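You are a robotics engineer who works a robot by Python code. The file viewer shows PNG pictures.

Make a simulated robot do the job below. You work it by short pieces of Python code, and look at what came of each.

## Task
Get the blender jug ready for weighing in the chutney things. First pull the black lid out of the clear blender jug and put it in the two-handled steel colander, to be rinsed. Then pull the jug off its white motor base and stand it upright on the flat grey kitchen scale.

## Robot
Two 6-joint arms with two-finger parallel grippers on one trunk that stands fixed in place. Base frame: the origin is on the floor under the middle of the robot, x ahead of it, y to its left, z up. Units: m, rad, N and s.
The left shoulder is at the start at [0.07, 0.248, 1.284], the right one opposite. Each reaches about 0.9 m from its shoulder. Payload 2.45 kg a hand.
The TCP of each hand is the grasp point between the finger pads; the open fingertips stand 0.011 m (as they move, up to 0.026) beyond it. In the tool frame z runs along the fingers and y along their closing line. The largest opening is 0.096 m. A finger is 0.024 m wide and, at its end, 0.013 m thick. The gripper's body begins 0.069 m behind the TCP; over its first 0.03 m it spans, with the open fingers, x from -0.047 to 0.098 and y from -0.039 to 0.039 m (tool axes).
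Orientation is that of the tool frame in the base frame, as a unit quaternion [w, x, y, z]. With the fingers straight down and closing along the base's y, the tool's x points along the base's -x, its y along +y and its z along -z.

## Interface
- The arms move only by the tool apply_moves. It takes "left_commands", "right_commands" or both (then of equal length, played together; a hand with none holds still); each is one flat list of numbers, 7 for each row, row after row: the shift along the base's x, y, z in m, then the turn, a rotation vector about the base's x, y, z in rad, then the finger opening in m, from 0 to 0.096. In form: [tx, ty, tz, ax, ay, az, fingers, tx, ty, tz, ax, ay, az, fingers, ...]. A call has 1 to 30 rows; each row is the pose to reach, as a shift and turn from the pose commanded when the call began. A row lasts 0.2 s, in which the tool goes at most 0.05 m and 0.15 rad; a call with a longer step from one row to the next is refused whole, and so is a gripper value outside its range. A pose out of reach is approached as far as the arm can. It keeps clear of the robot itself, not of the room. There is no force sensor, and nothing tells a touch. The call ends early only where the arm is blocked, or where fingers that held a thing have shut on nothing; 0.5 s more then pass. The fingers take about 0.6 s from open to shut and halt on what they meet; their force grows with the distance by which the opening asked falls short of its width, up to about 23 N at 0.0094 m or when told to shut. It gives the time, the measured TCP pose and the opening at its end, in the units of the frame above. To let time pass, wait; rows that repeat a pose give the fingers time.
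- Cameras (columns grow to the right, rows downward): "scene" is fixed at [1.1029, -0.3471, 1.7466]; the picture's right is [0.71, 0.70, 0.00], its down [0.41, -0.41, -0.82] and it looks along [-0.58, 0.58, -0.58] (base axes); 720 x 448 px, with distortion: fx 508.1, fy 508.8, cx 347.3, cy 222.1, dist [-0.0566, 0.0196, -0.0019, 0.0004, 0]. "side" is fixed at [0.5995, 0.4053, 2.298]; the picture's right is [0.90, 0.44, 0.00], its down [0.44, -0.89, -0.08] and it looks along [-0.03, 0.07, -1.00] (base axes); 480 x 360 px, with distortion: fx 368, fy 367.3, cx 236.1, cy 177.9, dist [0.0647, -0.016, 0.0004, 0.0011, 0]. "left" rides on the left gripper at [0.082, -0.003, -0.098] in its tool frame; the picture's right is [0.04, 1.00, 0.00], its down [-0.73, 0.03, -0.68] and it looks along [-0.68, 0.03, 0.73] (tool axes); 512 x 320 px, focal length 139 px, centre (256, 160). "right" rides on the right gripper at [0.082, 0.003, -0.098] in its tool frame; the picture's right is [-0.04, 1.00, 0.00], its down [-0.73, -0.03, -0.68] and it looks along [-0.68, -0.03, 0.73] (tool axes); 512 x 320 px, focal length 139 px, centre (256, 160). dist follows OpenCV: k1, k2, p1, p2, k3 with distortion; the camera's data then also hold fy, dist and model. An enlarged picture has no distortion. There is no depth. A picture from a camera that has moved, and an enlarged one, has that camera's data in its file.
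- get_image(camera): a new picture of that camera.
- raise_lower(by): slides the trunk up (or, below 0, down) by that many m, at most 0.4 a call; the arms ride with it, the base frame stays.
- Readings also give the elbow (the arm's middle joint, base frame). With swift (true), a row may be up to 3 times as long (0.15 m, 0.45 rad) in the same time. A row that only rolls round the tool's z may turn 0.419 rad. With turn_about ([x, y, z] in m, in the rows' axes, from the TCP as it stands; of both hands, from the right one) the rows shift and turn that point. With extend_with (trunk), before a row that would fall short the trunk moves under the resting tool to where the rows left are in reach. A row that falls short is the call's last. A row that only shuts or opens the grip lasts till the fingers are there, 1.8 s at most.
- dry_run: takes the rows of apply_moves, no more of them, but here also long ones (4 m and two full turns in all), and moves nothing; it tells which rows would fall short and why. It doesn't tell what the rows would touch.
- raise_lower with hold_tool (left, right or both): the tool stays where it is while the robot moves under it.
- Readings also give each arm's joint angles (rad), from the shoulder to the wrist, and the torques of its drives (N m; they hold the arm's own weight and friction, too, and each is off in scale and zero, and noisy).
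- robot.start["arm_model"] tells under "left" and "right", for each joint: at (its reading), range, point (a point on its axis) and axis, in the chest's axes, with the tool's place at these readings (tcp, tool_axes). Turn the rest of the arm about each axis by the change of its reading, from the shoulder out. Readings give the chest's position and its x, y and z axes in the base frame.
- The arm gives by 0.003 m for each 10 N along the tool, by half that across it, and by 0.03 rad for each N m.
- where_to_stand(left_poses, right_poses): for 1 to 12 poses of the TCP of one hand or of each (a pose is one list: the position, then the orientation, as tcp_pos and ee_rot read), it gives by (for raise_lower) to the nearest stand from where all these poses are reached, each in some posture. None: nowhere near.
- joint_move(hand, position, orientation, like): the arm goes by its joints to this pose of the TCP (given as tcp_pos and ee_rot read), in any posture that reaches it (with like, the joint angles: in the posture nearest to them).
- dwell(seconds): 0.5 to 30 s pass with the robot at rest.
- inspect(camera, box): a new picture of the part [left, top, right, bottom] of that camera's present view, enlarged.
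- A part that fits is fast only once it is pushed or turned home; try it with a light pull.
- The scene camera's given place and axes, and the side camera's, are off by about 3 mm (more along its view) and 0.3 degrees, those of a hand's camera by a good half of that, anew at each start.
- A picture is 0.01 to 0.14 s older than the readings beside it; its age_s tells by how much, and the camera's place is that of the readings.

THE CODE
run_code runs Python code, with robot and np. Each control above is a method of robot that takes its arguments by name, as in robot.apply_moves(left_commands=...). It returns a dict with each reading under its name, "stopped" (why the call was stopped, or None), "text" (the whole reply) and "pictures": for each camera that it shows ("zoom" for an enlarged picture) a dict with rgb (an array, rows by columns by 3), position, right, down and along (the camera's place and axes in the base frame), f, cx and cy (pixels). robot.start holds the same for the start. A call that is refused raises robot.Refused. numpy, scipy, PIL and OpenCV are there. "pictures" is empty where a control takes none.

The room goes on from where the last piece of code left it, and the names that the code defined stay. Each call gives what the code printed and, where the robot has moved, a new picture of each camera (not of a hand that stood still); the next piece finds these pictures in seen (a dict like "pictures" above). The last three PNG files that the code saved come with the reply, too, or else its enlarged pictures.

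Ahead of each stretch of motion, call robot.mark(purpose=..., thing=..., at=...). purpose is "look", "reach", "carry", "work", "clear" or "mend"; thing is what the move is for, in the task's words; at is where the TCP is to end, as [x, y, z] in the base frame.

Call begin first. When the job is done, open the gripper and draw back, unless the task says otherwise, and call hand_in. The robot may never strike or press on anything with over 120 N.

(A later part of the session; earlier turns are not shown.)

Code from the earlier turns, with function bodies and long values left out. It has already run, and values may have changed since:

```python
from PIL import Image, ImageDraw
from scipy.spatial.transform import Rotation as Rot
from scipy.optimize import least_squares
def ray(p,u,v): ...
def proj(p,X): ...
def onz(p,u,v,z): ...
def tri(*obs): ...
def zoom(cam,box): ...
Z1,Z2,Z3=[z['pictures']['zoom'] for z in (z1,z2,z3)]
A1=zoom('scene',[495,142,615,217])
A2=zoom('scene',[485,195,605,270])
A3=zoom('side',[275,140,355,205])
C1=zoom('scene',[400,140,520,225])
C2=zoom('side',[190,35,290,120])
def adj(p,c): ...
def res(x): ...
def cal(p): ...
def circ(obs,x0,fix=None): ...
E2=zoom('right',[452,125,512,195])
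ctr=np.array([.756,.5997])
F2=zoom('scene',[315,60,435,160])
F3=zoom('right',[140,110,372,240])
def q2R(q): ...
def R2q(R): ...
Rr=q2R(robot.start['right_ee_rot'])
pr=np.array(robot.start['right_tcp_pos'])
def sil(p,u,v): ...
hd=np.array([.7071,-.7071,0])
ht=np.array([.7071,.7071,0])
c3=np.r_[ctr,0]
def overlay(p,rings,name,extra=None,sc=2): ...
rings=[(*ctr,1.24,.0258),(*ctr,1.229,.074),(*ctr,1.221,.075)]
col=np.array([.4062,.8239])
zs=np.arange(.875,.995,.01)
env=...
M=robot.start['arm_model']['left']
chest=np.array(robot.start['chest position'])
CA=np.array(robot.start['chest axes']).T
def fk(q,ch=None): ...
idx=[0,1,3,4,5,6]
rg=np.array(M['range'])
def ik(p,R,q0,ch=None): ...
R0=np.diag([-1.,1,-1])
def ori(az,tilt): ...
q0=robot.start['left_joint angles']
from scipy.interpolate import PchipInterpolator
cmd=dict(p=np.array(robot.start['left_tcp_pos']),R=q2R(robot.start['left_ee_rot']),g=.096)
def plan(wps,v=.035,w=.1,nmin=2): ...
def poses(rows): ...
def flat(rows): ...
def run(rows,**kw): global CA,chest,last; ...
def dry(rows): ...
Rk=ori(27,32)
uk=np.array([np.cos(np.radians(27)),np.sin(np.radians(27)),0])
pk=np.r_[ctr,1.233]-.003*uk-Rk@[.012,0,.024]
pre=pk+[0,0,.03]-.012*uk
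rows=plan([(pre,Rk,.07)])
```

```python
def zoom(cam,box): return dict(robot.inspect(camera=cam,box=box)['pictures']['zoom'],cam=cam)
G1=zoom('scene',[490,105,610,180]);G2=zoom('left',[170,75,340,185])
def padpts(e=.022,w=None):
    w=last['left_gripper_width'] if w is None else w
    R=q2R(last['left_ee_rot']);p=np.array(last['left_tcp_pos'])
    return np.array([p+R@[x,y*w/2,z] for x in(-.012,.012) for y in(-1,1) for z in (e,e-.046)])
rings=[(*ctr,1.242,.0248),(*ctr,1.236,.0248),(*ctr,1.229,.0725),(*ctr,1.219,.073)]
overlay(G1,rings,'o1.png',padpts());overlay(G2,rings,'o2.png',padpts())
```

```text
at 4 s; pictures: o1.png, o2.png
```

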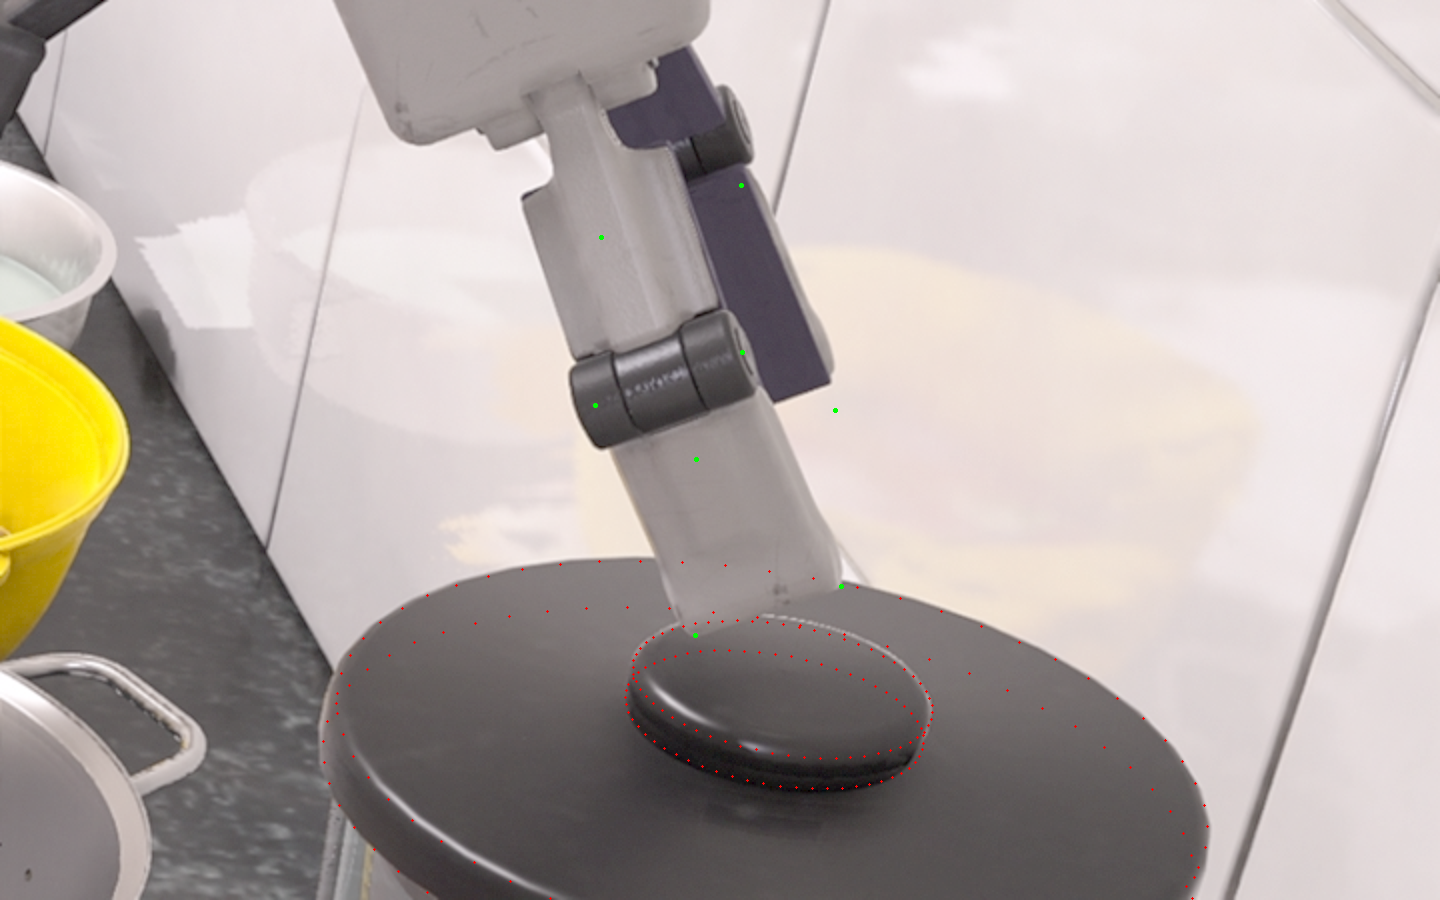

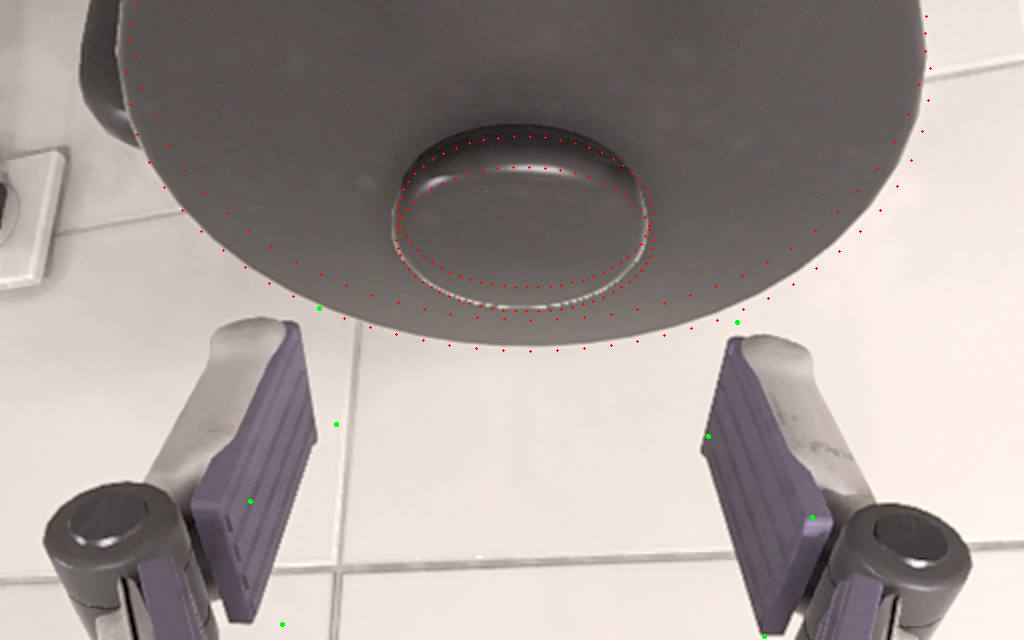

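```python
cmd['p']=np.array(last['left_tcp_pos'])
pk=np.r_[ctr,1.232]-.004*uk-Rk@[.012,-.001,.022]
robot.mark(purpose='reach',thing='black lid',at=pk.tolist())
rows=plan([(pk,Rk,.07)],v=.015)
rows=np.vstack([rows,np.r_[rows[-1,:6],.03]])
run(rows)
G1=zoom('scene',[490,115,610,190]);G2=zoom('left',[170,85,340,195])
```

```text
stopped None
time 6.1
left_tcp_pos [0.7538, 0.5988, 1.2574]
left_gripper_width 0.0508
left_joint angles [2.168, 0.487, 0.0, 0.672, -0.337, -0.883, 0.12]
left_joint torques [23.82, -6.08, 1.86, -7.54, -0.13, 0.59, 0.1]
chest position [0.0054, 0.0019, 1.2842]
err [0.0031 0.0007 0.0004] [0.0033 0.001  0.    ]
at 6 s; pictures: scene, left, side, 029_zoom.png, 030_zoom.png
```

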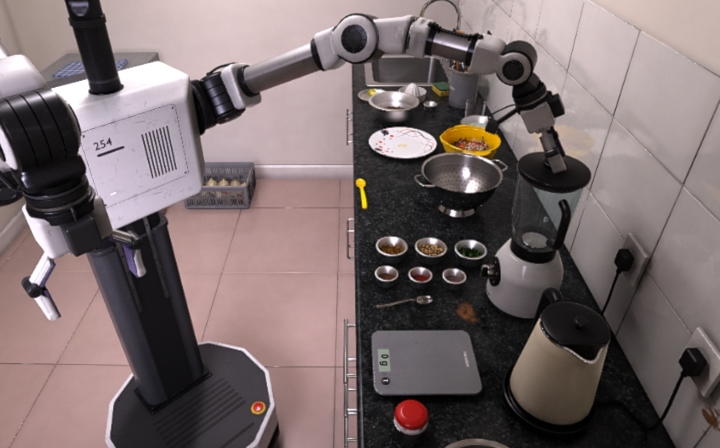

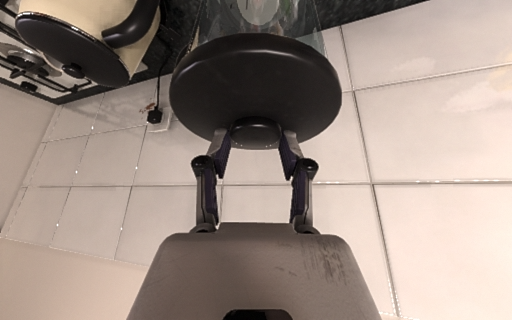

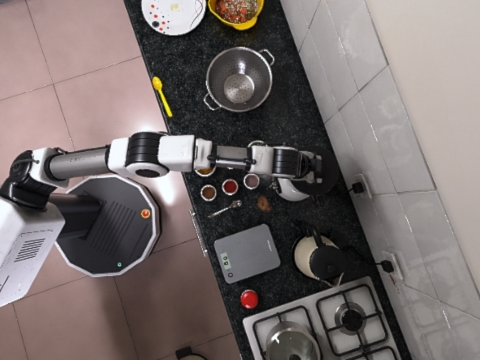

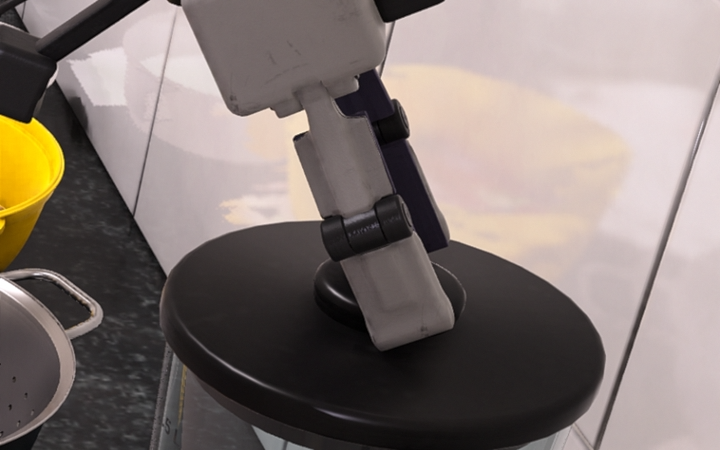

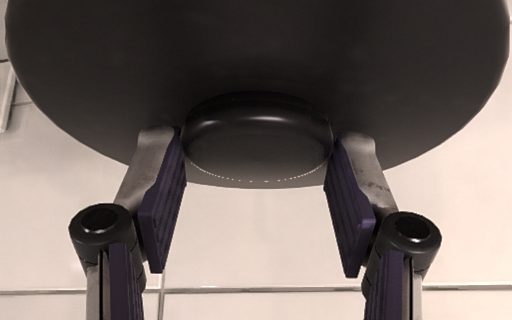

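```python
cmd['p']=np.array(last['left_tcp_pos']);pg=cmd['p'].copy()
robot.mark(purpose='work',thing='black lid',at=(pg+[0,0,.024]).tolist())
run([[0,0,z,0,0,0,.03] for z in (.002,.005,.009,.014,.019,.024)])
G1=zoom('scene',[470,120,630,280]);G2=zoom('left',[150,0,360,170])
```

```text
stopped None
time 7.6
left_tcp_pos [0.753, 0.5981, 1.2807]
left_gripper_width 0.0508
left_joint angles [2.166, 0.476, 0.0, 0.6, -0.318, -0.953, 0.101]
left_joint torques [24.43, -6.06, 1.87, -7.82, -0.06, 0.81, 0.04]
chest position [0.0058, 0.0021, 1.2842]
err [-0.0008 -0.0007 -0.0007] [ 0.0018 -0.0013 -0.0007]
at 8 s; pictures: scene, left, side, 033_zoom.png, 034_zoom.png
```

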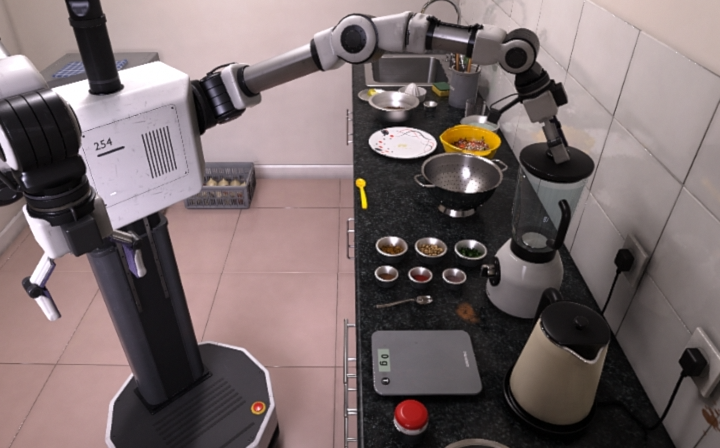

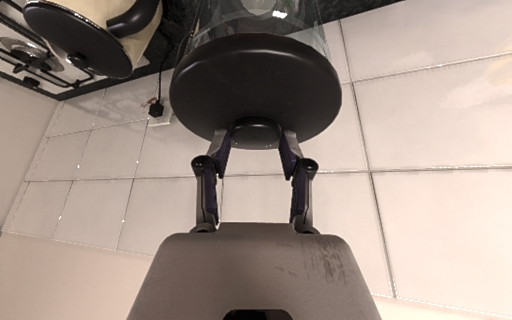

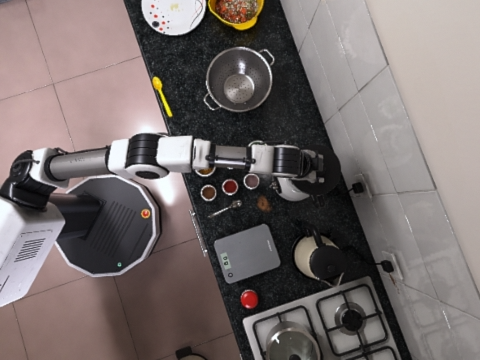

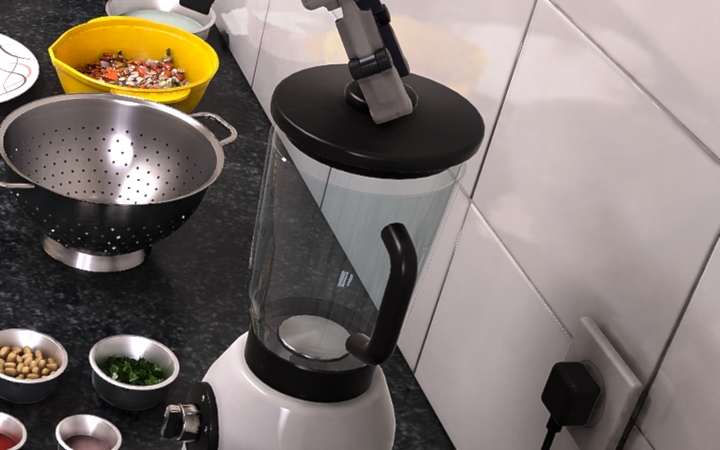

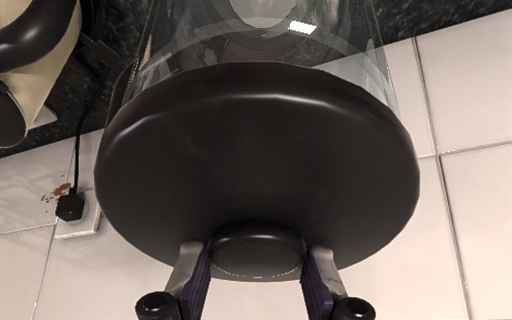

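```python
F2['cam']='scene'
Rl=q2R(robot.start['left_ee_rot']);pl=np.array(robot.start['left_tcp_pos'])
for u,v,y in [(126,92,-.018),(155,137,-.018),(188,110,-.018),(165,58,-.018),(205,108,.012),(241,245,-.039),(320,285,-.039),(243,122,-.039),(405,270,-.018),(412,175,-.018)]:
    o,d=ray(cal(F2),u,v);o=Rl.T@(o-pl);d=Rl.T@d;print((o+d*(y-o[1])/d[1]).round(4))
a=np.linspace(0,2*np.pi,72,endpoint=False)
lidW=np.vstack([np.c_[ctr[0]+r*np.cos(a),ctr[1]+r*np.sin(a),z+0*a] for r,z in((.062,1.206),(.073,1.218))])
lidT=(lidW-pg)@Rk
pr_=np.array([(0,.880),(.053,.881),(.060,.886),(.070,.895),(.079,.905),(.087,.915),(.093,.925),(.098,.935),(.102,.945),(.108,.965),(.112,.989),(.165,.99),(.166,.862)])
def clr(X): return (X[:,2]-np.interp(np.linalg.norm(X[:,:2]-col,axis=1),pr_[:,0],pr_[:,1])).min()
camT=np.array([[x,y,z] for y in(-.02,.015) for x,z in((.098,-.086),(.115,-.108),(.074,-.104))])
az=50;uc=np.array([np.cos(np.radians(az)),np.sin(np.radians(az)),0]);sol={}
for ph in (32,25,22,20,17,14,10):
    R=ori(az,ph);best=None
    for s_ in np.arange(-.04,.04,.001):
        p=np.r_[col,1.]+s_*uc;p[2]-=clr(p+lidT@R.T)
        if best is None or p[2]<best[2]: best=p
    sol[ph]=best;print(ph,best.round(4),'cam clearance',round(clr(best+camT@R.T),4))
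```

```text
[ 0.1064 -0.018  -0.111 ]
[ 0.0903 -0.018  -0.0972]
[ 0.0714 -0.018  -0.1129]
[ 0.0837 -0.018  -0.13  ]
[ 0.0931  0.012  -0.1002]
[ 0.0217 -0.039  -0.0799]
[-0.0187 -0.039  -0.077 ]
[ 0.0208 -0.039  -0.1273]
[-0.0408 -0.018  -0.0832]
[-0.042  -0.018  -0.1194]
32 [0.4049 0.8224 0.9396] cam clearance -0.0288
25 [0.403  0.8201 0.9399] cam clearance -0.013
22 [0.4004 0.817  0.9427] cam clearance -0.0037
20 [0.3991 0.8155 0.9444] cam clearance 0.0023
17 [0.3972 0.8132 0.947 ] cam clearance 0.0111
14 [0.3959 0.8116 0.9493] cam clearance 0.0197
10 [0.394  0.8093 0.9522] cam clearance 0.0305
at 8 s; pictures: none, as the robot has not moved
```

```python
Rc=ori(50,14);pc=sol[14]
p1=cmd['p']+(pc-cmd['p'])*.12;p1[2]=1.297
p2=cmd['p']+(pc-cmd['p'])*.45;p2[2]=1.28
p3=cmd['p']+(pc-cmd['p'])*.88;p3[2]=1.15
rows=plan([(p1,ori(29,32),.03),(p2,ori(37,28),.03),(p3,ori(47,18),.03),(pc+[0,0,.1],Rc,.03),(pc+[0,0,.015],Rc,.03)],v=.033)
dry(rows)
robot.mark(purpose='carry',thing='black lid',at=pc.tolist())
run(rows)
G1=zoom('scene',[395,120,525,225]);G2=zoom('left',[110,0,400,230]);G3=zoom('side',[190,35,290,125])
```

```text
22 left hand would fall short: row 13, 14, 15, 16, 17, 18, 19, 20, 21 (row 13: joint 1 at its end (1 is at the shoulder); short by 0.009 m and 0.0 rad; another posture of the arm reaches the last pose; with extend_with the robot looks for a place from which the rows are in reach)
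stopped None
time 11.1
left_tcp_pos [0.4633, 0.7728, 1.1786]
left_gripper_width 0.0508
left_joint angles [2.978, 1.267, 0.0, 1.283, -1.417, -1.199, 0.557]
left_joint torques [11.56, -19.47, 2.09, -2.9, -0.17, 0.47, 0.03]
chest position [0.0047, 0.003, 1.2834]
err [ 0.0674 -0.0388  0.2143] [ 0.073  -0.0651 -0.0832]
at 11 s; pictures: scene, left, side, 038_zoom.png, 039_zoom.png, 040_zoom.png
```

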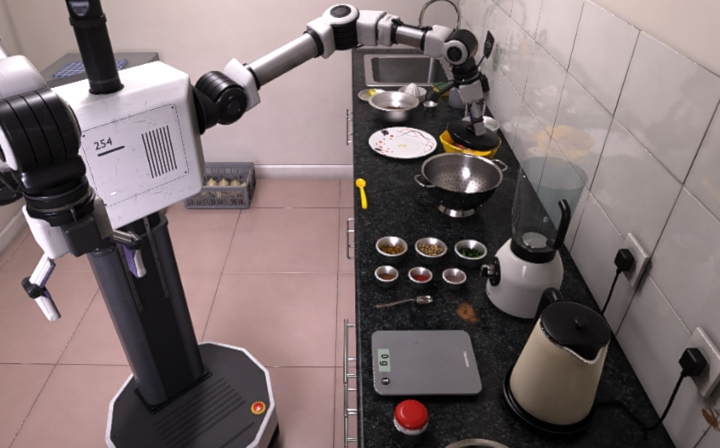

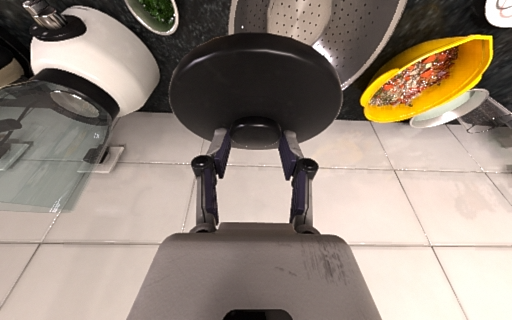

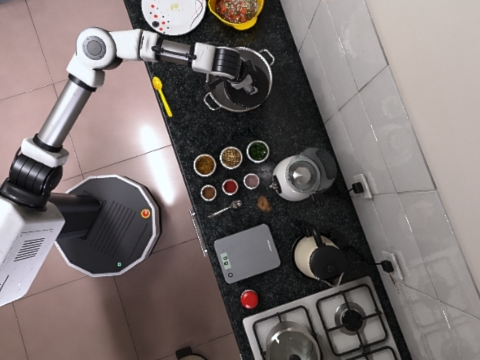

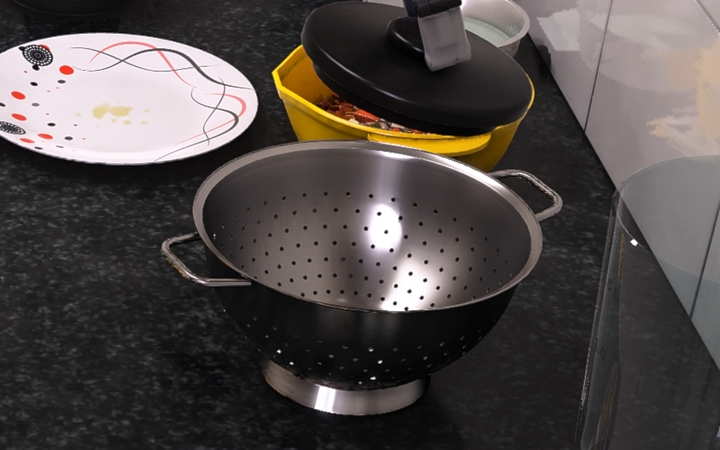

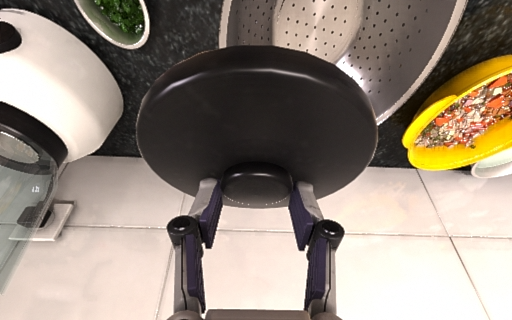

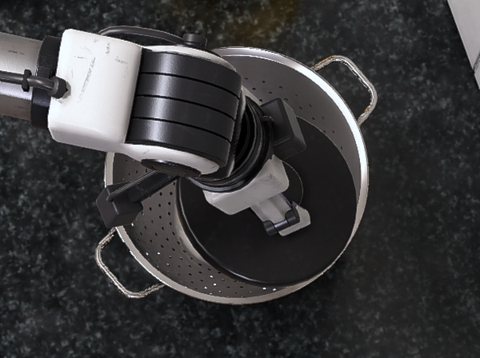

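```python
print(last['text'])
def sync(): cmd.update(p=np.array(last['left_tcp_pos']),R=q2R(last['left_ee_rot']))
sync()
def chk(rows,step=1):
    q=np.array(last['left_joint angles']);off=np.array(last['left_tcp_pos'])-fk(q)[0]
    for i,(p,R) in enumerate(poses(rows)):
        q,e=ik(p-off,R,q)
        if i%step==0: print(i,p.round(3),q.round(2),round(e,4),'lid clr',round(clr(p+lidT@R.T),3),'cam',round(clr(p+camT@R.T),3))
    dry(rows)
rows=plan([(pc+[.025,-.012,.12],ori(48,17),.03),(pc+[0,0,.02],Rc,.03)],v=.025);chk(rows)
rows=plan([(pc+[.035,.0,.12],ori(48,15),.03),(pc+[.005,.003,.02],Rc,.03)],v=.025);chk(rows)
```

```text
time: 11.1
left_tcp_pos: [0.4633, 0.7728, 1.1786]
left_ee_rot: [0.157, -0.379, 0.91, 0.066]
left_gripper_width: 0.0508
left_joint angles: [2.978, 1.267, 0.0, 1.283, -1.417, -1.199, 0.557]
left_joint torques: [11.56, -19.47, 2.09, -2.9, -0.17, 0.47, 0.03]
left_elbow: [0.1187, 0.6057, 1.3916]
left hand out of reach, approached as far as the arm can: row 14 (row 14: joint 1 at its end (1 is at the shoulder); short by 0.033 m and 0.035 rad)
right_tcp_pos: [0.5628, -0.2471, 1.324]
right_ee_rot: [-0.001, 0.0, 1.0, 0.0]
right_gripper_width: 0.096
right_joint angles: [2.705, 0.003, 0.0, 1.492, -0.002, -1.211, 0.0]
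right_joint torques: [18.19, -1.65, -2.81, -7.6, -0.06, -0.05, 0.17]
right_elbow: [0.2561, -0.2499, 1.6112]
left joints allow a turn about the tool's z of: [3.491, -2.443]
trunk travel left (down, up): [-0.769, 0.071]
chest position: [0.0047, 0.003, 1.2834]
chest axes: [[1.0, 0.0, -0.0031], [0.0, 1.0, -0.0021], [0.0031, 0.0021, 1.0]]
0 [0.461 0.775 1.173] [ 2.97  1.27  0.    1.28 -1.41 -1.2   0.55] 0.0011 lid clr 0.121 cam 0.232
1 [0.456 0.778 1.162] [ 2.97  1.29  0.    1.27 -1.43 -1.2   0.55] 0.0027 lid clr 0.111 cam 0.221
2 [0.449 0.783 1.145] [ 2.97  1.33  0.    1.26 -1.46 -1.2   0.55] 0.0048 lid clr 0.098 cam 0.205
3 [0.439 0.789 1.123] [ 2.97  1.38  0.    1.25 -1.5  -1.2   0.54] 0.0069 lid clr 0.086 cam 0.184
4 [0.431 0.794 1.1  ] [ 2.97  1.42  0.    1.24 -1.54 -1.2   0.54] 0.0082 lid clr 0.071 cam 0.163
5 [0.423 0.798 1.077] [ 2.97  1.47  0.    1.23 -1.57 -1.19  0.53] 0.0087 lid clr 0.085 cam 0.141
6 [0.416 0.802 1.054] [ 2.97  1.52  0.    1.22 -1.61 -1.19  0.53] 0.0084 lid clr 0.081 cam 0.119
7 [0.41  0.805 1.03 ] [ 2.97  1.56  0.    1.21 -1.64 -1.18  0.52] 0.0073 lid clr 0.07 cam 0.096
8 [0.404 0.808 1.006] [ 2.9   1.57  0.    1.2  -1.62 -1.12  0.52] 0.0049 lid clr 0.054 cam 0.074
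9 [0.4   0.81  0.988] [ 2.84  1.57  0.    1.19 -1.59 -1.07  0.52] 0.0019 lid clr 0.039 cam 0.057
10 [0.397 0.811 0.975] [ 2.89  1.62  0.    1.18 -1.65 -1.1   0.52] 0.0 lid clr 0.026 cam 0.045
11 [0.396 0.812 0.969] [ 2.94  1.67  0.    1.17 -1.7  -1.13  0.51] 0.0 lid clr 0.02 cam 0.04
12 left hand would fall short: row 3, 4, 5, 6, 7, 8, 9, 10 (row 3: joint 1 at its end (1 is at the shoulder); short by 0.019 m and 0.0 rad; another posture of the arm reaches the last pose; with extend_with the robot looks for a place from which the rows are in reach)
0 [0.462 0.776 1.173] [ 2.96  1.27  0.    1.27 -1.4  -1.19  0.54] 0.0 lid clr 0.121 cam 0.232
1 [0.458 0.782 1.162] [ 2.94  1.28  0.    1.25 -1.4  -1.18  0.53] 0.0 lid clr 0.111 cam 0.223
2 [0.453 0.79  1.145] [ 2.9   1.29  0.    1.22 -1.38 -1.17  0.5 ] 0.0 lid clr 0.096 cam 0.208
3 [0.447 0.799 1.123] [ 2.85  1.31  0.    1.18 -1.36 -1.14  0.48] 0.0 lid clr 0.083 cam 0.188
4 [0.44  0.807 1.1  ] [ 2.8   1.33  0.    1.16 -1.34 -1.11  0.46] 0.0 lid clr 0.084 cam 0.167
5 [0.433 0.811 1.077] [ 2.76  1.35  0.    1.15 -1.33 -1.07  0.45] 0.0 lid clr 0.091 cam 0.145
6 [0.426 0.812 1.053] [ 2.74  1.38  0.    1.15 -1.35 -1.04  0.46] 0.0 lid clr 0.082 cam 0.122
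7 [0.419 0.813 1.03 ] [ 2.7   1.4   0.    1.15 -1.35 -1.    0.47] 0.0 lid clr 0.069 cam 0.099
8 [0.412 0.814 1.006] [ 2.63  1.41  0.    1.15 -1.33 -0.95  0.47] 0.0 lid clr 0.054 cam 0.076
9 [0.406 0.815 0.988] [ 2.57  1.41  0.    1.15 -1.3  -0.89  0.46] 0.0 lid clr 0.038 cam 0.058
10 [0.403 0.815 0.975] [ 2.52  1.4   0.    1.14 -1.27 -0.85  0.46] 0.0 lid clr 0.026 cam 0.046
11 [0.401 0.815 0.969] [ 2.49  1.4   0.    1.14 -1.25 -0.83  0.46] 0.0 lid clr 0.02 cam 0.04
12 every row is in reach
at 11 s; pictures: scene, side
```

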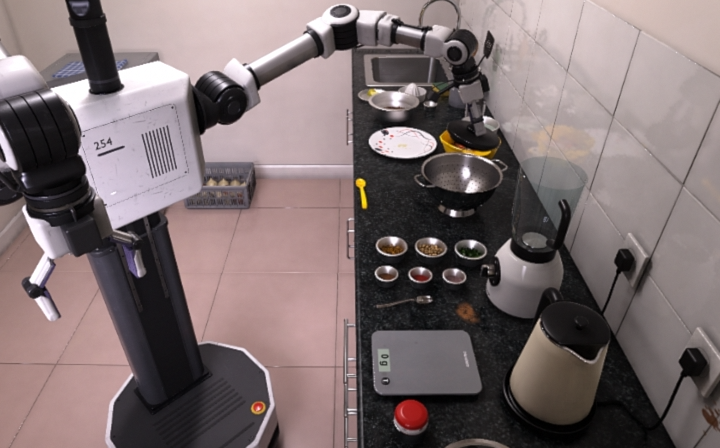

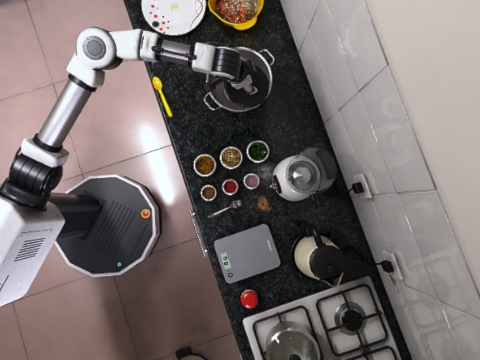

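```python
def go(rows,**kw):
    t=robot.dry_run(left_commands=flat(rows))['text']
    if 'every row is in reach' not in t: raise RuntimeError(t)
    run(rows,**kw)
robot.mark(purpose='carry',thing='black lid',at=(pc+[.005,.003,0]).tolist())
go(rows)
G1=zoom('scene',[400,130,520,225]);G2=zoom('left',[60,0,450,250]);G3=zoom('side',[190,35,290,125])
sync();print(clr(cmd['p']+lidT@cmd['R'].T))
```

```text
stopped None
time 14.5
left_tcp_pos [0.402, 0.812, 0.97]
left_gripper_width 0.0508
left_joint angles [2.513, 1.408, 0.0, 1.159, -1.29, -0.836, 0.489]
left_joint torques [10.23, -16.99, 1.93, -2.79, -0.16, 0.29, 0.11]
chest position [0.0047, 0.0033, 1.2834]
err [ 0.0011 -0.0026  0.0007] [ 0.0029 -0.      0.0035]
0.020685808230668012
at 14 s; pictures: scene, left, side, 047_zoom.png, 048_zoom.png, 049_zoom.png
```

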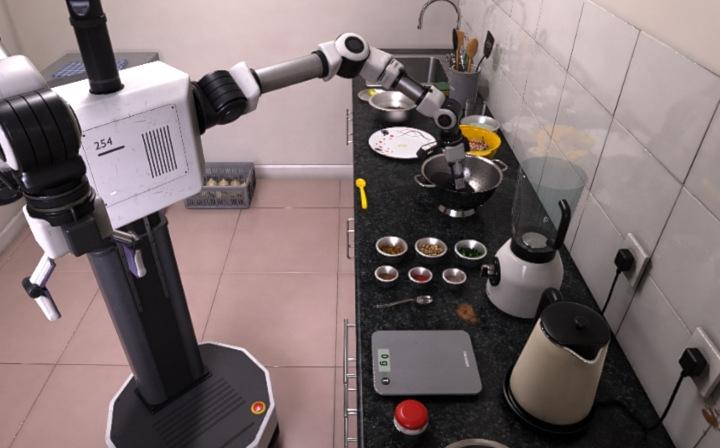

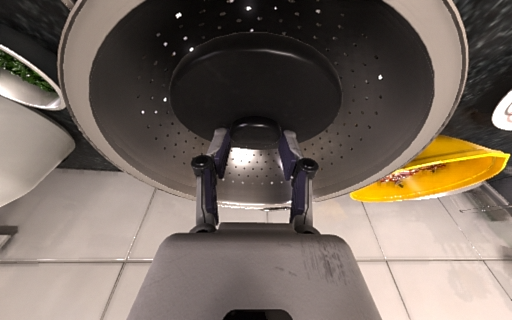

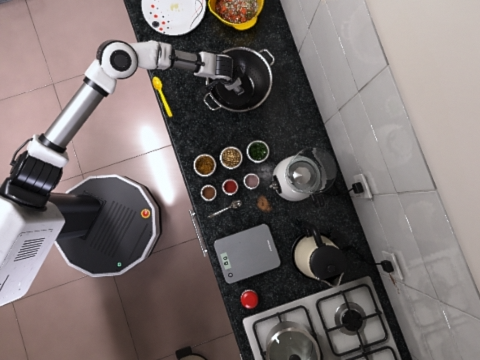

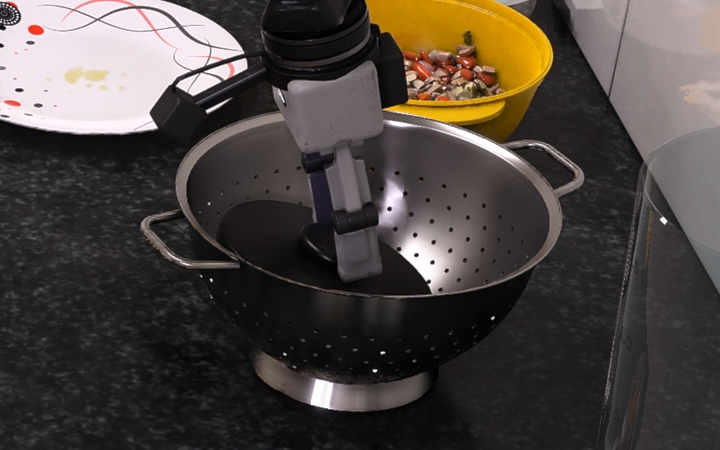

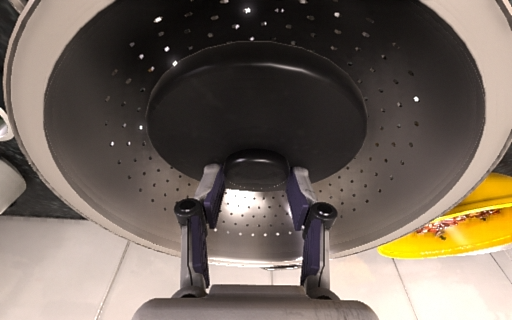

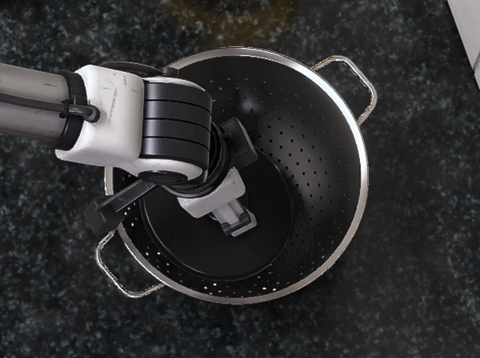

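```python
tgt=np.array([.3985,.8135,.951]);print(clr(tgt+lidT@Rc.T))
robot.mark(purpose='carry',thing='black lid',at=tgt.tolist())
go(plan([(tgt,Rc,.03)],v=.007))
G1=zoom('scene',[400,130,520,225]);G2=zoom('left',[60,0,450,250])
```

```text
0.0016224393301246254
stopped None
time 15.6
left_tcp_pos [0.3982, 0.8154, 0.9528]
left_gripper_width 0.0508
left_joint angles [2.363, 1.358, 0.0, 1.124, -1.136, -0.73, 0.422]
left_joint torques [9.72, -14.65, 1.8, -3.89, -0.15, 0.27, 0.08]
chest position [0.0044, 0.0025, 1.2835]
err [-0.0003  0.0019  0.0018] [ 0.0047 -0.0038  0.0041]
at 16 s; pictures: scene, left, side, 053_zoom.png, 054_zoom.png
```

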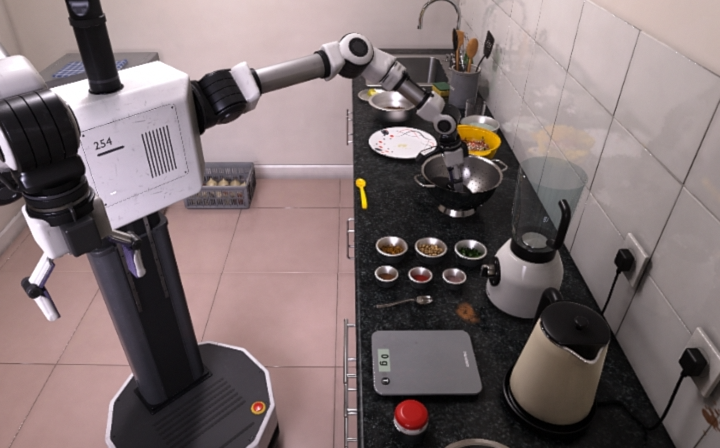

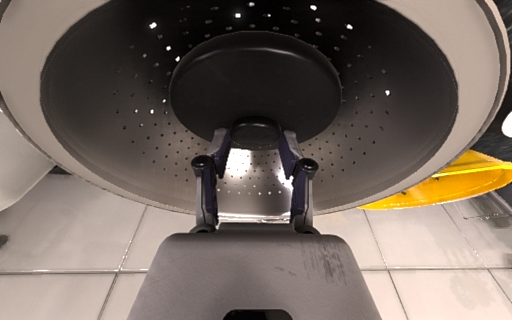

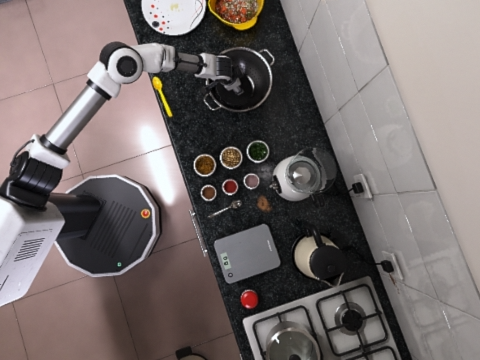

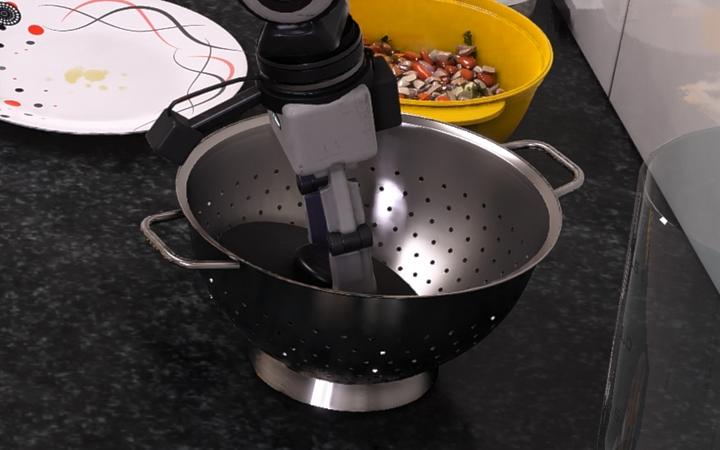

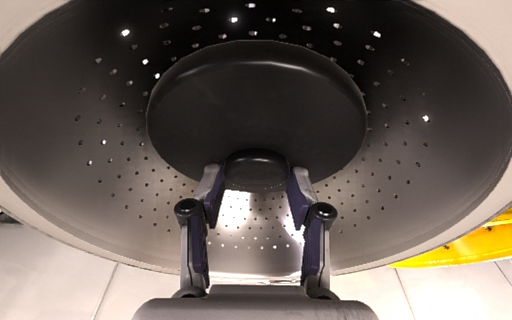

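```python
def onh(p,u,v):
    o,d=ray(cal(p),u,v);X=o+d*((c3-o)@ht)/(d@ht);return round((X-c3)@hd,4),round(X[2],4)
for u,v in [(429,178),(472,136),(510,155),(478,176),(470,220),(510,237),(510,198)]: print(u,v,onh(E2,u,v))
def chk(rows,step=1):
    q=np.array(last['left_joint angles']);off=np.array(last['left_tcp_pos'])-fk(q)[0]
    for i,(p,R) in enumerate(poses(rows)):
        q,e=ik(p-off,R,q);w=rows[i][6]
        H=np.array([[x,y*(w/2+t),z] for x in(-.014,.014) for y in(-1,1) for z,t in((.026,.013),(-.03,.02))]+[[x,y,z] for x in(-.047,.025) for y in(-.039,.039) for z in(-.069,-.15)]+list(camT))
        X=p+H@R.T
        if i%step==0: print(i,p.round(3),q.round(2),round(e,4),'col',round(clr(X),3),'jug',round(np.linalg.norm(X[:,:2]-ctr,axis=1).min()-.072,3))
    dry(rows)
Rh=ori(50,55);ph=c3+.101*hd+[0,0,1.14]
uh=np.array([np.cos(np.radians(50)),np.sin(np.radians(50)),0])
preh=ph-.07*uh+[0,0,.02]
cmd['g']=.072
wps=[(cmd['p']+[.012,.0,.05],ori(50,15),.072),([.46,.775,1.08],ori(45,20),.07),([.56,.62,1.14],ori(42,30),.06),([.64,.48,1.16],ori(45,40),.045),([.72,.44,1.165],ori(49,50),.036),(preh,Rh,.034)]
rows=plan(wps,v=.036);chk(rows)
```

```text
429 178 (np.float64(0.1054), np.float64(1.0961))
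472 136 (np.float64(0.0713), np.float64(1.0789))
510 155 (np.float64(0.0714), np.float64(1.099))
478 176 (np.float64(0.0906), np.float64(1.1052))
470 220 (np.float64(0.1151), np.float64(1.1301))
510 237 (np.float64(0.1123), np.float64(1.1471))
510 198 (np.float64(0.0932), np.float64(1.1246))
0 [0.4   0.814 0.96 ] [ 2.4   1.36  0.    1.13 -1.16 -0.77  0.43] 0.0 col 0.03 jug 0.287
1 [0.404 0.814 0.978] [ 2.51  1.4   0.    1.14 -1.26 -0.84  0.47] 0.0 col 0.047 jug 0.284
2 [0.411 0.813 1.002] [ 2.63  1.42  0.    1.16 -1.36 -0.93  0.5 ] 0.0 col 0.071 jug 0.278
3 [0.426 0.806 1.034] [ 2.76  1.43  0.    1.2  -1.45 -1.01  0.53] 0.0 col 0.099 jug 0.262
4 [0.445 0.79  1.063] [ 2.84  1.42  0.    1.26 -1.51 -1.05  0.56] 0.0 col 0.094 jug 0.238
5 [0.463 0.772 1.083] [ 2.84  1.37  0.    1.33 -1.51 -1.03  0.62] 0.0 col 0.064 jug 0.214
6 [0.481 0.75  1.098] [ 2.82  1.31  0.    1.39 -1.51 -0.99  0.69] 0.0 col 0.079 jug 0.189
7 [0.499 0.723 1.111] [ 2.79  1.24  0.    1.46 -1.51 -0.94  0.79] 0.0 col 0.159 jug 0.161
8 [0.518 0.692 1.121] [ 2.75  1.16  0.    1.54 -1.52 -0.88  0.9 ] 0.0 col 0.103 jug 0.132
9 [0.536 0.661 1.131] [ 2.71  1.06  0.    1.6  -1.53 -0.82  1.03] 0.0 col 0.111 jug 0.105
10 [0.554 0.63  1.138] [ 2.66  0.96  0.    1.65 -1.54 -0.75  1.16] 0.0 col 0.246 jug 0.083
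11 [0.571 0.599 1.144] [ 2.62  0.85  0.    1.69 -1.56 -0.7   1.3 ] 0.0 col 0.252 jug 0.066
12 [0.587 0.566 1.149] [ 2.58  0.74  0.    1.73 -1.59 -0.65  1.45] 0.0 col 0.258 jug 0.059
13 [0.603 0.532 1.154] [ 2.54  0.62  0.    1.76 -1.62 -0.61  1.61] 0.0 col 0.262 jug 0.06
14 [0.621 0.502 1.157] [ 2.5   0.49  0.    1.76 -1.63 -0.58  1.75] 0.0 col 0.266 jug 0.067
15 [0.642 0.479 1.16 ] [ 2.45  0.39  0.    1.73 -1.63 -0.57  1.86] 0.0 col 0.269 jug 0.07
16 [0.671 0.457 1.163] [ 2.39  0.28  0.    1.66 -1.62 -0.57  1.96] 0.0 col 0.272 jug 0.062
17 [0.705 0.442 1.165] [ 2.31  0.19  0.    1.55 -1.59 -0.6   2.01] 0.0 col 0.275 jug 0.056
18 [0.736 0.443 1.165] [ 2.23  0.16  0.    1.42 -1.56 -0.62  1.99] 0.0 col 0.275 jug 0.046
19 [0.76  0.455 1.163] [ 2.17  0.16  0.    1.3  -1.53 -0.63  1.94] 0.0 col 0.273 jug 0.031
20 [0.775 0.467 1.161] [ 2.12  0.17  0.    1.22 -1.51 -0.63  1.89] 0.0 col 0.268 jug 0.02
21 [0.782 0.475 1.16 ] [ 2.1   0.18  0.    1.17 -1.5  -0.63  1.86] 0.0 col 0.266 jug 0.014
22 every row is in reach
at 16 s; pictures: scene, side
```

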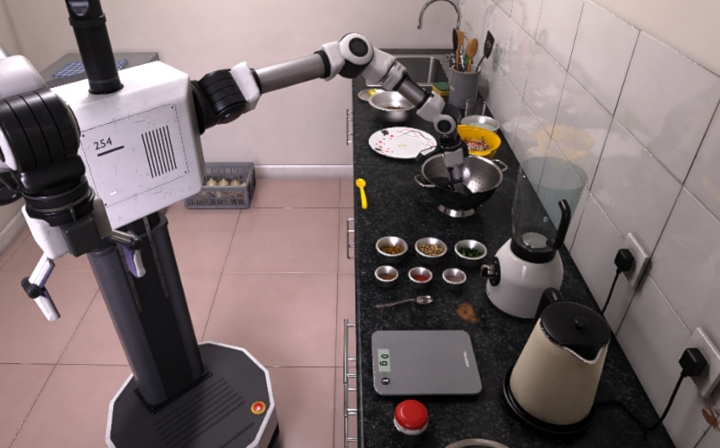

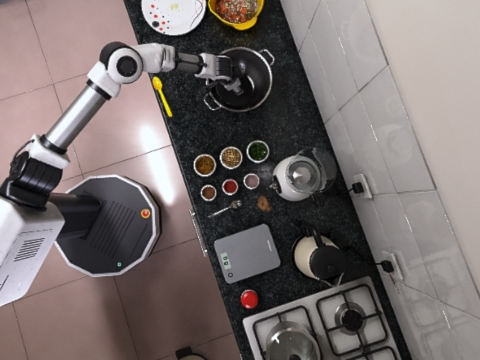

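```python
robot.mark(purpose='clear',thing='black lid',at=cmd['p'].tolist())
run([[0,0,0,0,0,0,.072]])
robot.mark(purpose='reach',thing='clear blender jug',at=preh.tolist())
go(rows)
G1=zoom('scene',[490,140,630,270]);G2=zoom('left',[180,70,360,210]);G3=zoom('side',[190,35,360,215])
```

```text
stopped None
time 16.4
left_tcp_pos [0.3979, 0.8165, 0.951]
left_gripper_width 0.0719
left_joint angles [2.363, 1.363, 0.0, 1.119, -1.121, -0.73, 0.408]
left_joint torques [10.74, -15.48, 1.96, -3.47, -0.08, 0.3, 0.11]
chest position [0.0047, 0.0031, 1.2834]
err [-0.0006  0.003   0.    ] [-0.0025 -0.0072  0.0032]
stopped None
time 22.3
left_tcp_pos [0.7789, 0.4756, 1.1632]
left_gripper_width 0.0346
left_joint angles [2.117, 0.187, 0.0, 1.197, -1.525, -0.632, 1.888]
left_joint torques [25.36, -1.27, 1.82, -6.91, -0.68, -0.24, 0.11]
chest position [0.006, 0.0003, 1.2845]
err [-0.0035  0.0009  0.0032] [ 0.0012 -0.0014  0.003 ]
at 22 s; pictures: scene, left, side, 061_zoom.png, 062_zoom.png, 063_zoom.png
```

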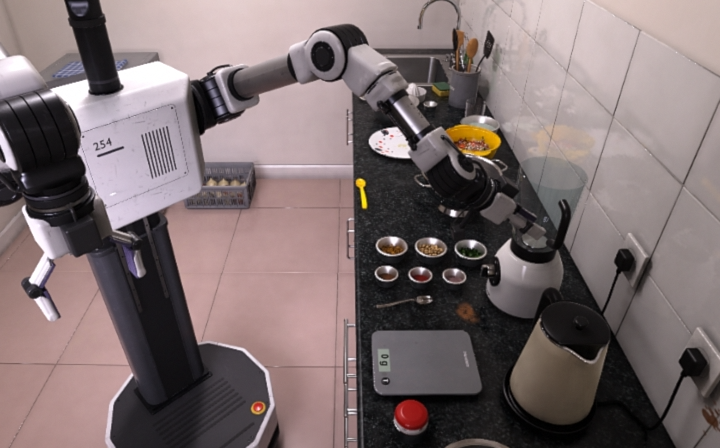

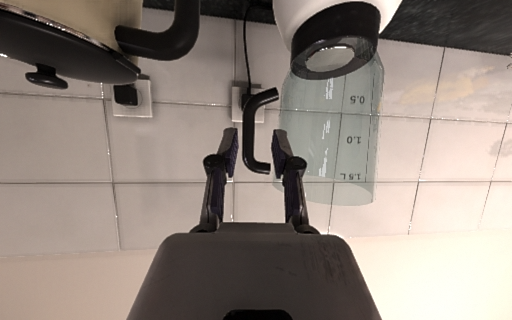

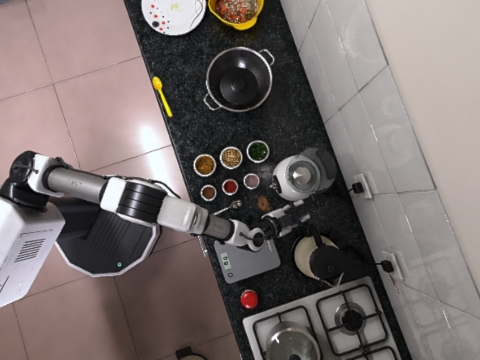

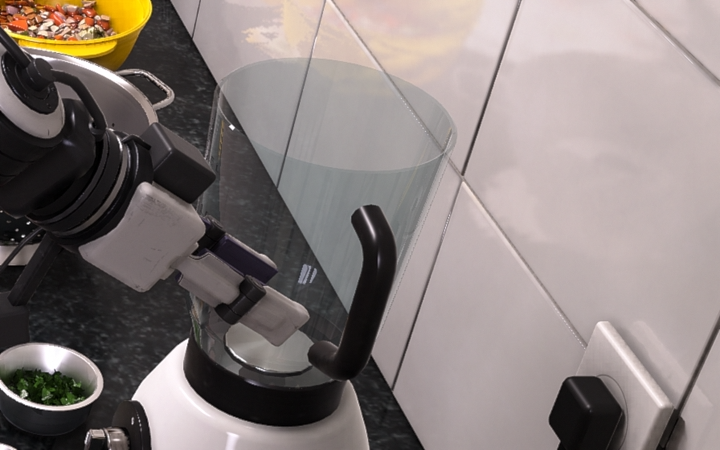

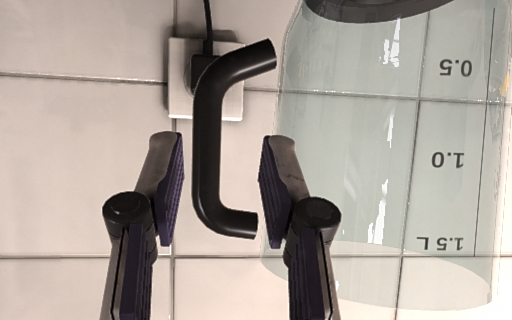

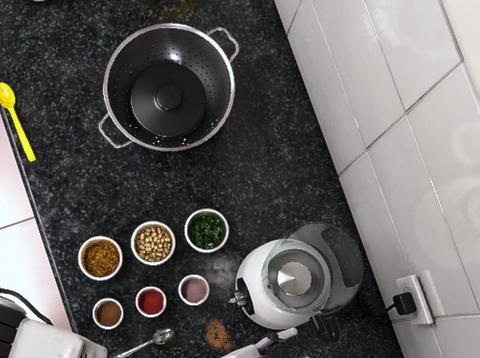

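```python
for nm,u,v in [('out',193,110),('in',221,110),('out',192,150),('in',219,150),('out',192,195),('in',218,195),('lowarm top',250,78),('lowarm top',276,66),('lowarm bot',269,39),('uparm bot',240,210),('uparm bot',258,213),('uparm top',255,239),('wall',284,45),('wall',276,110),('wall',260,255)]: print(nm,u,v,onh(G2,u,v))
sync()
for u,v in [(181,133),(184,164),(168,246),(265,137),(258,170),(272,249)]:
    for x in (.012,-.012):
        o,d=ray(cal(G2),u,v);o=cmd['R'].T@(o-cmd['p']);d=cmd['R'].T@d;print(u,v,(o+d*(x-o[0])/d[0]).round(4))
for u,v,x in [(151,138,.01),(294,142,.01),(103,213,.014),(341,217,.014)]:
    o,d=ray(cal(G2),u,v);o=cmd['R'].T@(o-cmd['p']);d=cmd['R'].T@d;print('outer',u,v,(o+d*(x-o[0])/d[0]).round(4))
bar=np.array([c3+.105*hd+[0,0,z] for z in np.arange(1.11,1.19,.01)])
rings=[(*ctr,1.218,.0705),(*ctr,1.013,.051),(*ctr,1.044,.051)]
overlay(G1,rings,'o1.png',np.vstack([bar,padpts(.025)]));overlay(G2,rings,'o2.png',np.vstack([bar,padpts(.025)]))
```

```text
out 193 110 (np.float64(0.1188), np.float64(1.1197))
in 221 110 (np.float64(0.1021), np.float64(1.1189))
out 192 150 (np.float64(0.1189), np.float64(1.1431))
in 219 150 (np.float64(0.1026), np.float64(1.1426))
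out 192 195 (np.float64(0.1185), np.float64(1.1705))
in 218 195 (np.float64(0.1024), np.float64(1.1701))
lowarm top 250 78 (np.float64(0.0852), np.float64(1.0995))
lowarm top 276 66 (np.float64(0.0697), np.float64(1.0917))
lowarm bot 269 39 (np.float64(0.0748), np.float64(1.0769))
uparm bot 240 210 (np.float64(0.0882), np.float64(1.1794))
uparm bot 258 213 (np.float64(0.0765), np.float64(1.1811))
uparm top 255 239 (np.float64(0.0777), np.float64(1.1981))
wall 284 45 (np.float64(0.0655), np.float64(1.0796))
wall 276 110 (np.float64(0.0683), np.float64(1.1172))
wall 260 255 (np.float64(0.0739), np.float64(1.2087))
181 133 [ 0.012  -0.0218  0.0271]
181 133 [-0.012  -0.0273  0.0685]
184 164 [ 0.012  -0.0184  0.0043]
184 164 [-0.012  -0.0227  0.038 ]
168 246 [ 0.012  -0.0191 -0.0359]
168 246 [-0.012  -0.0237 -0.016 ]
265 137 [0.012  0.0144 0.0261]
265 137 [-0.012   0.0213  0.0671]
258 170 [0.012  0.0096 0.0019]
258 170 [-0.012   0.0147  0.0348]
272 249 [ 0.012   0.0107 -0.0361]
272 249 [-0.012   0.0162 -0.0162]
outer 151 138 [ 0.01   -0.0347  0.0255]
outer 294 142 [0.01   0.0274 0.0261]
outer 103 213 [ 0.014  -0.0401 -0.0253]
outer 341 217 [ 0.014   0.0333 -0.0242]
at 22 s; pictures: o1.png, o2.png
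```

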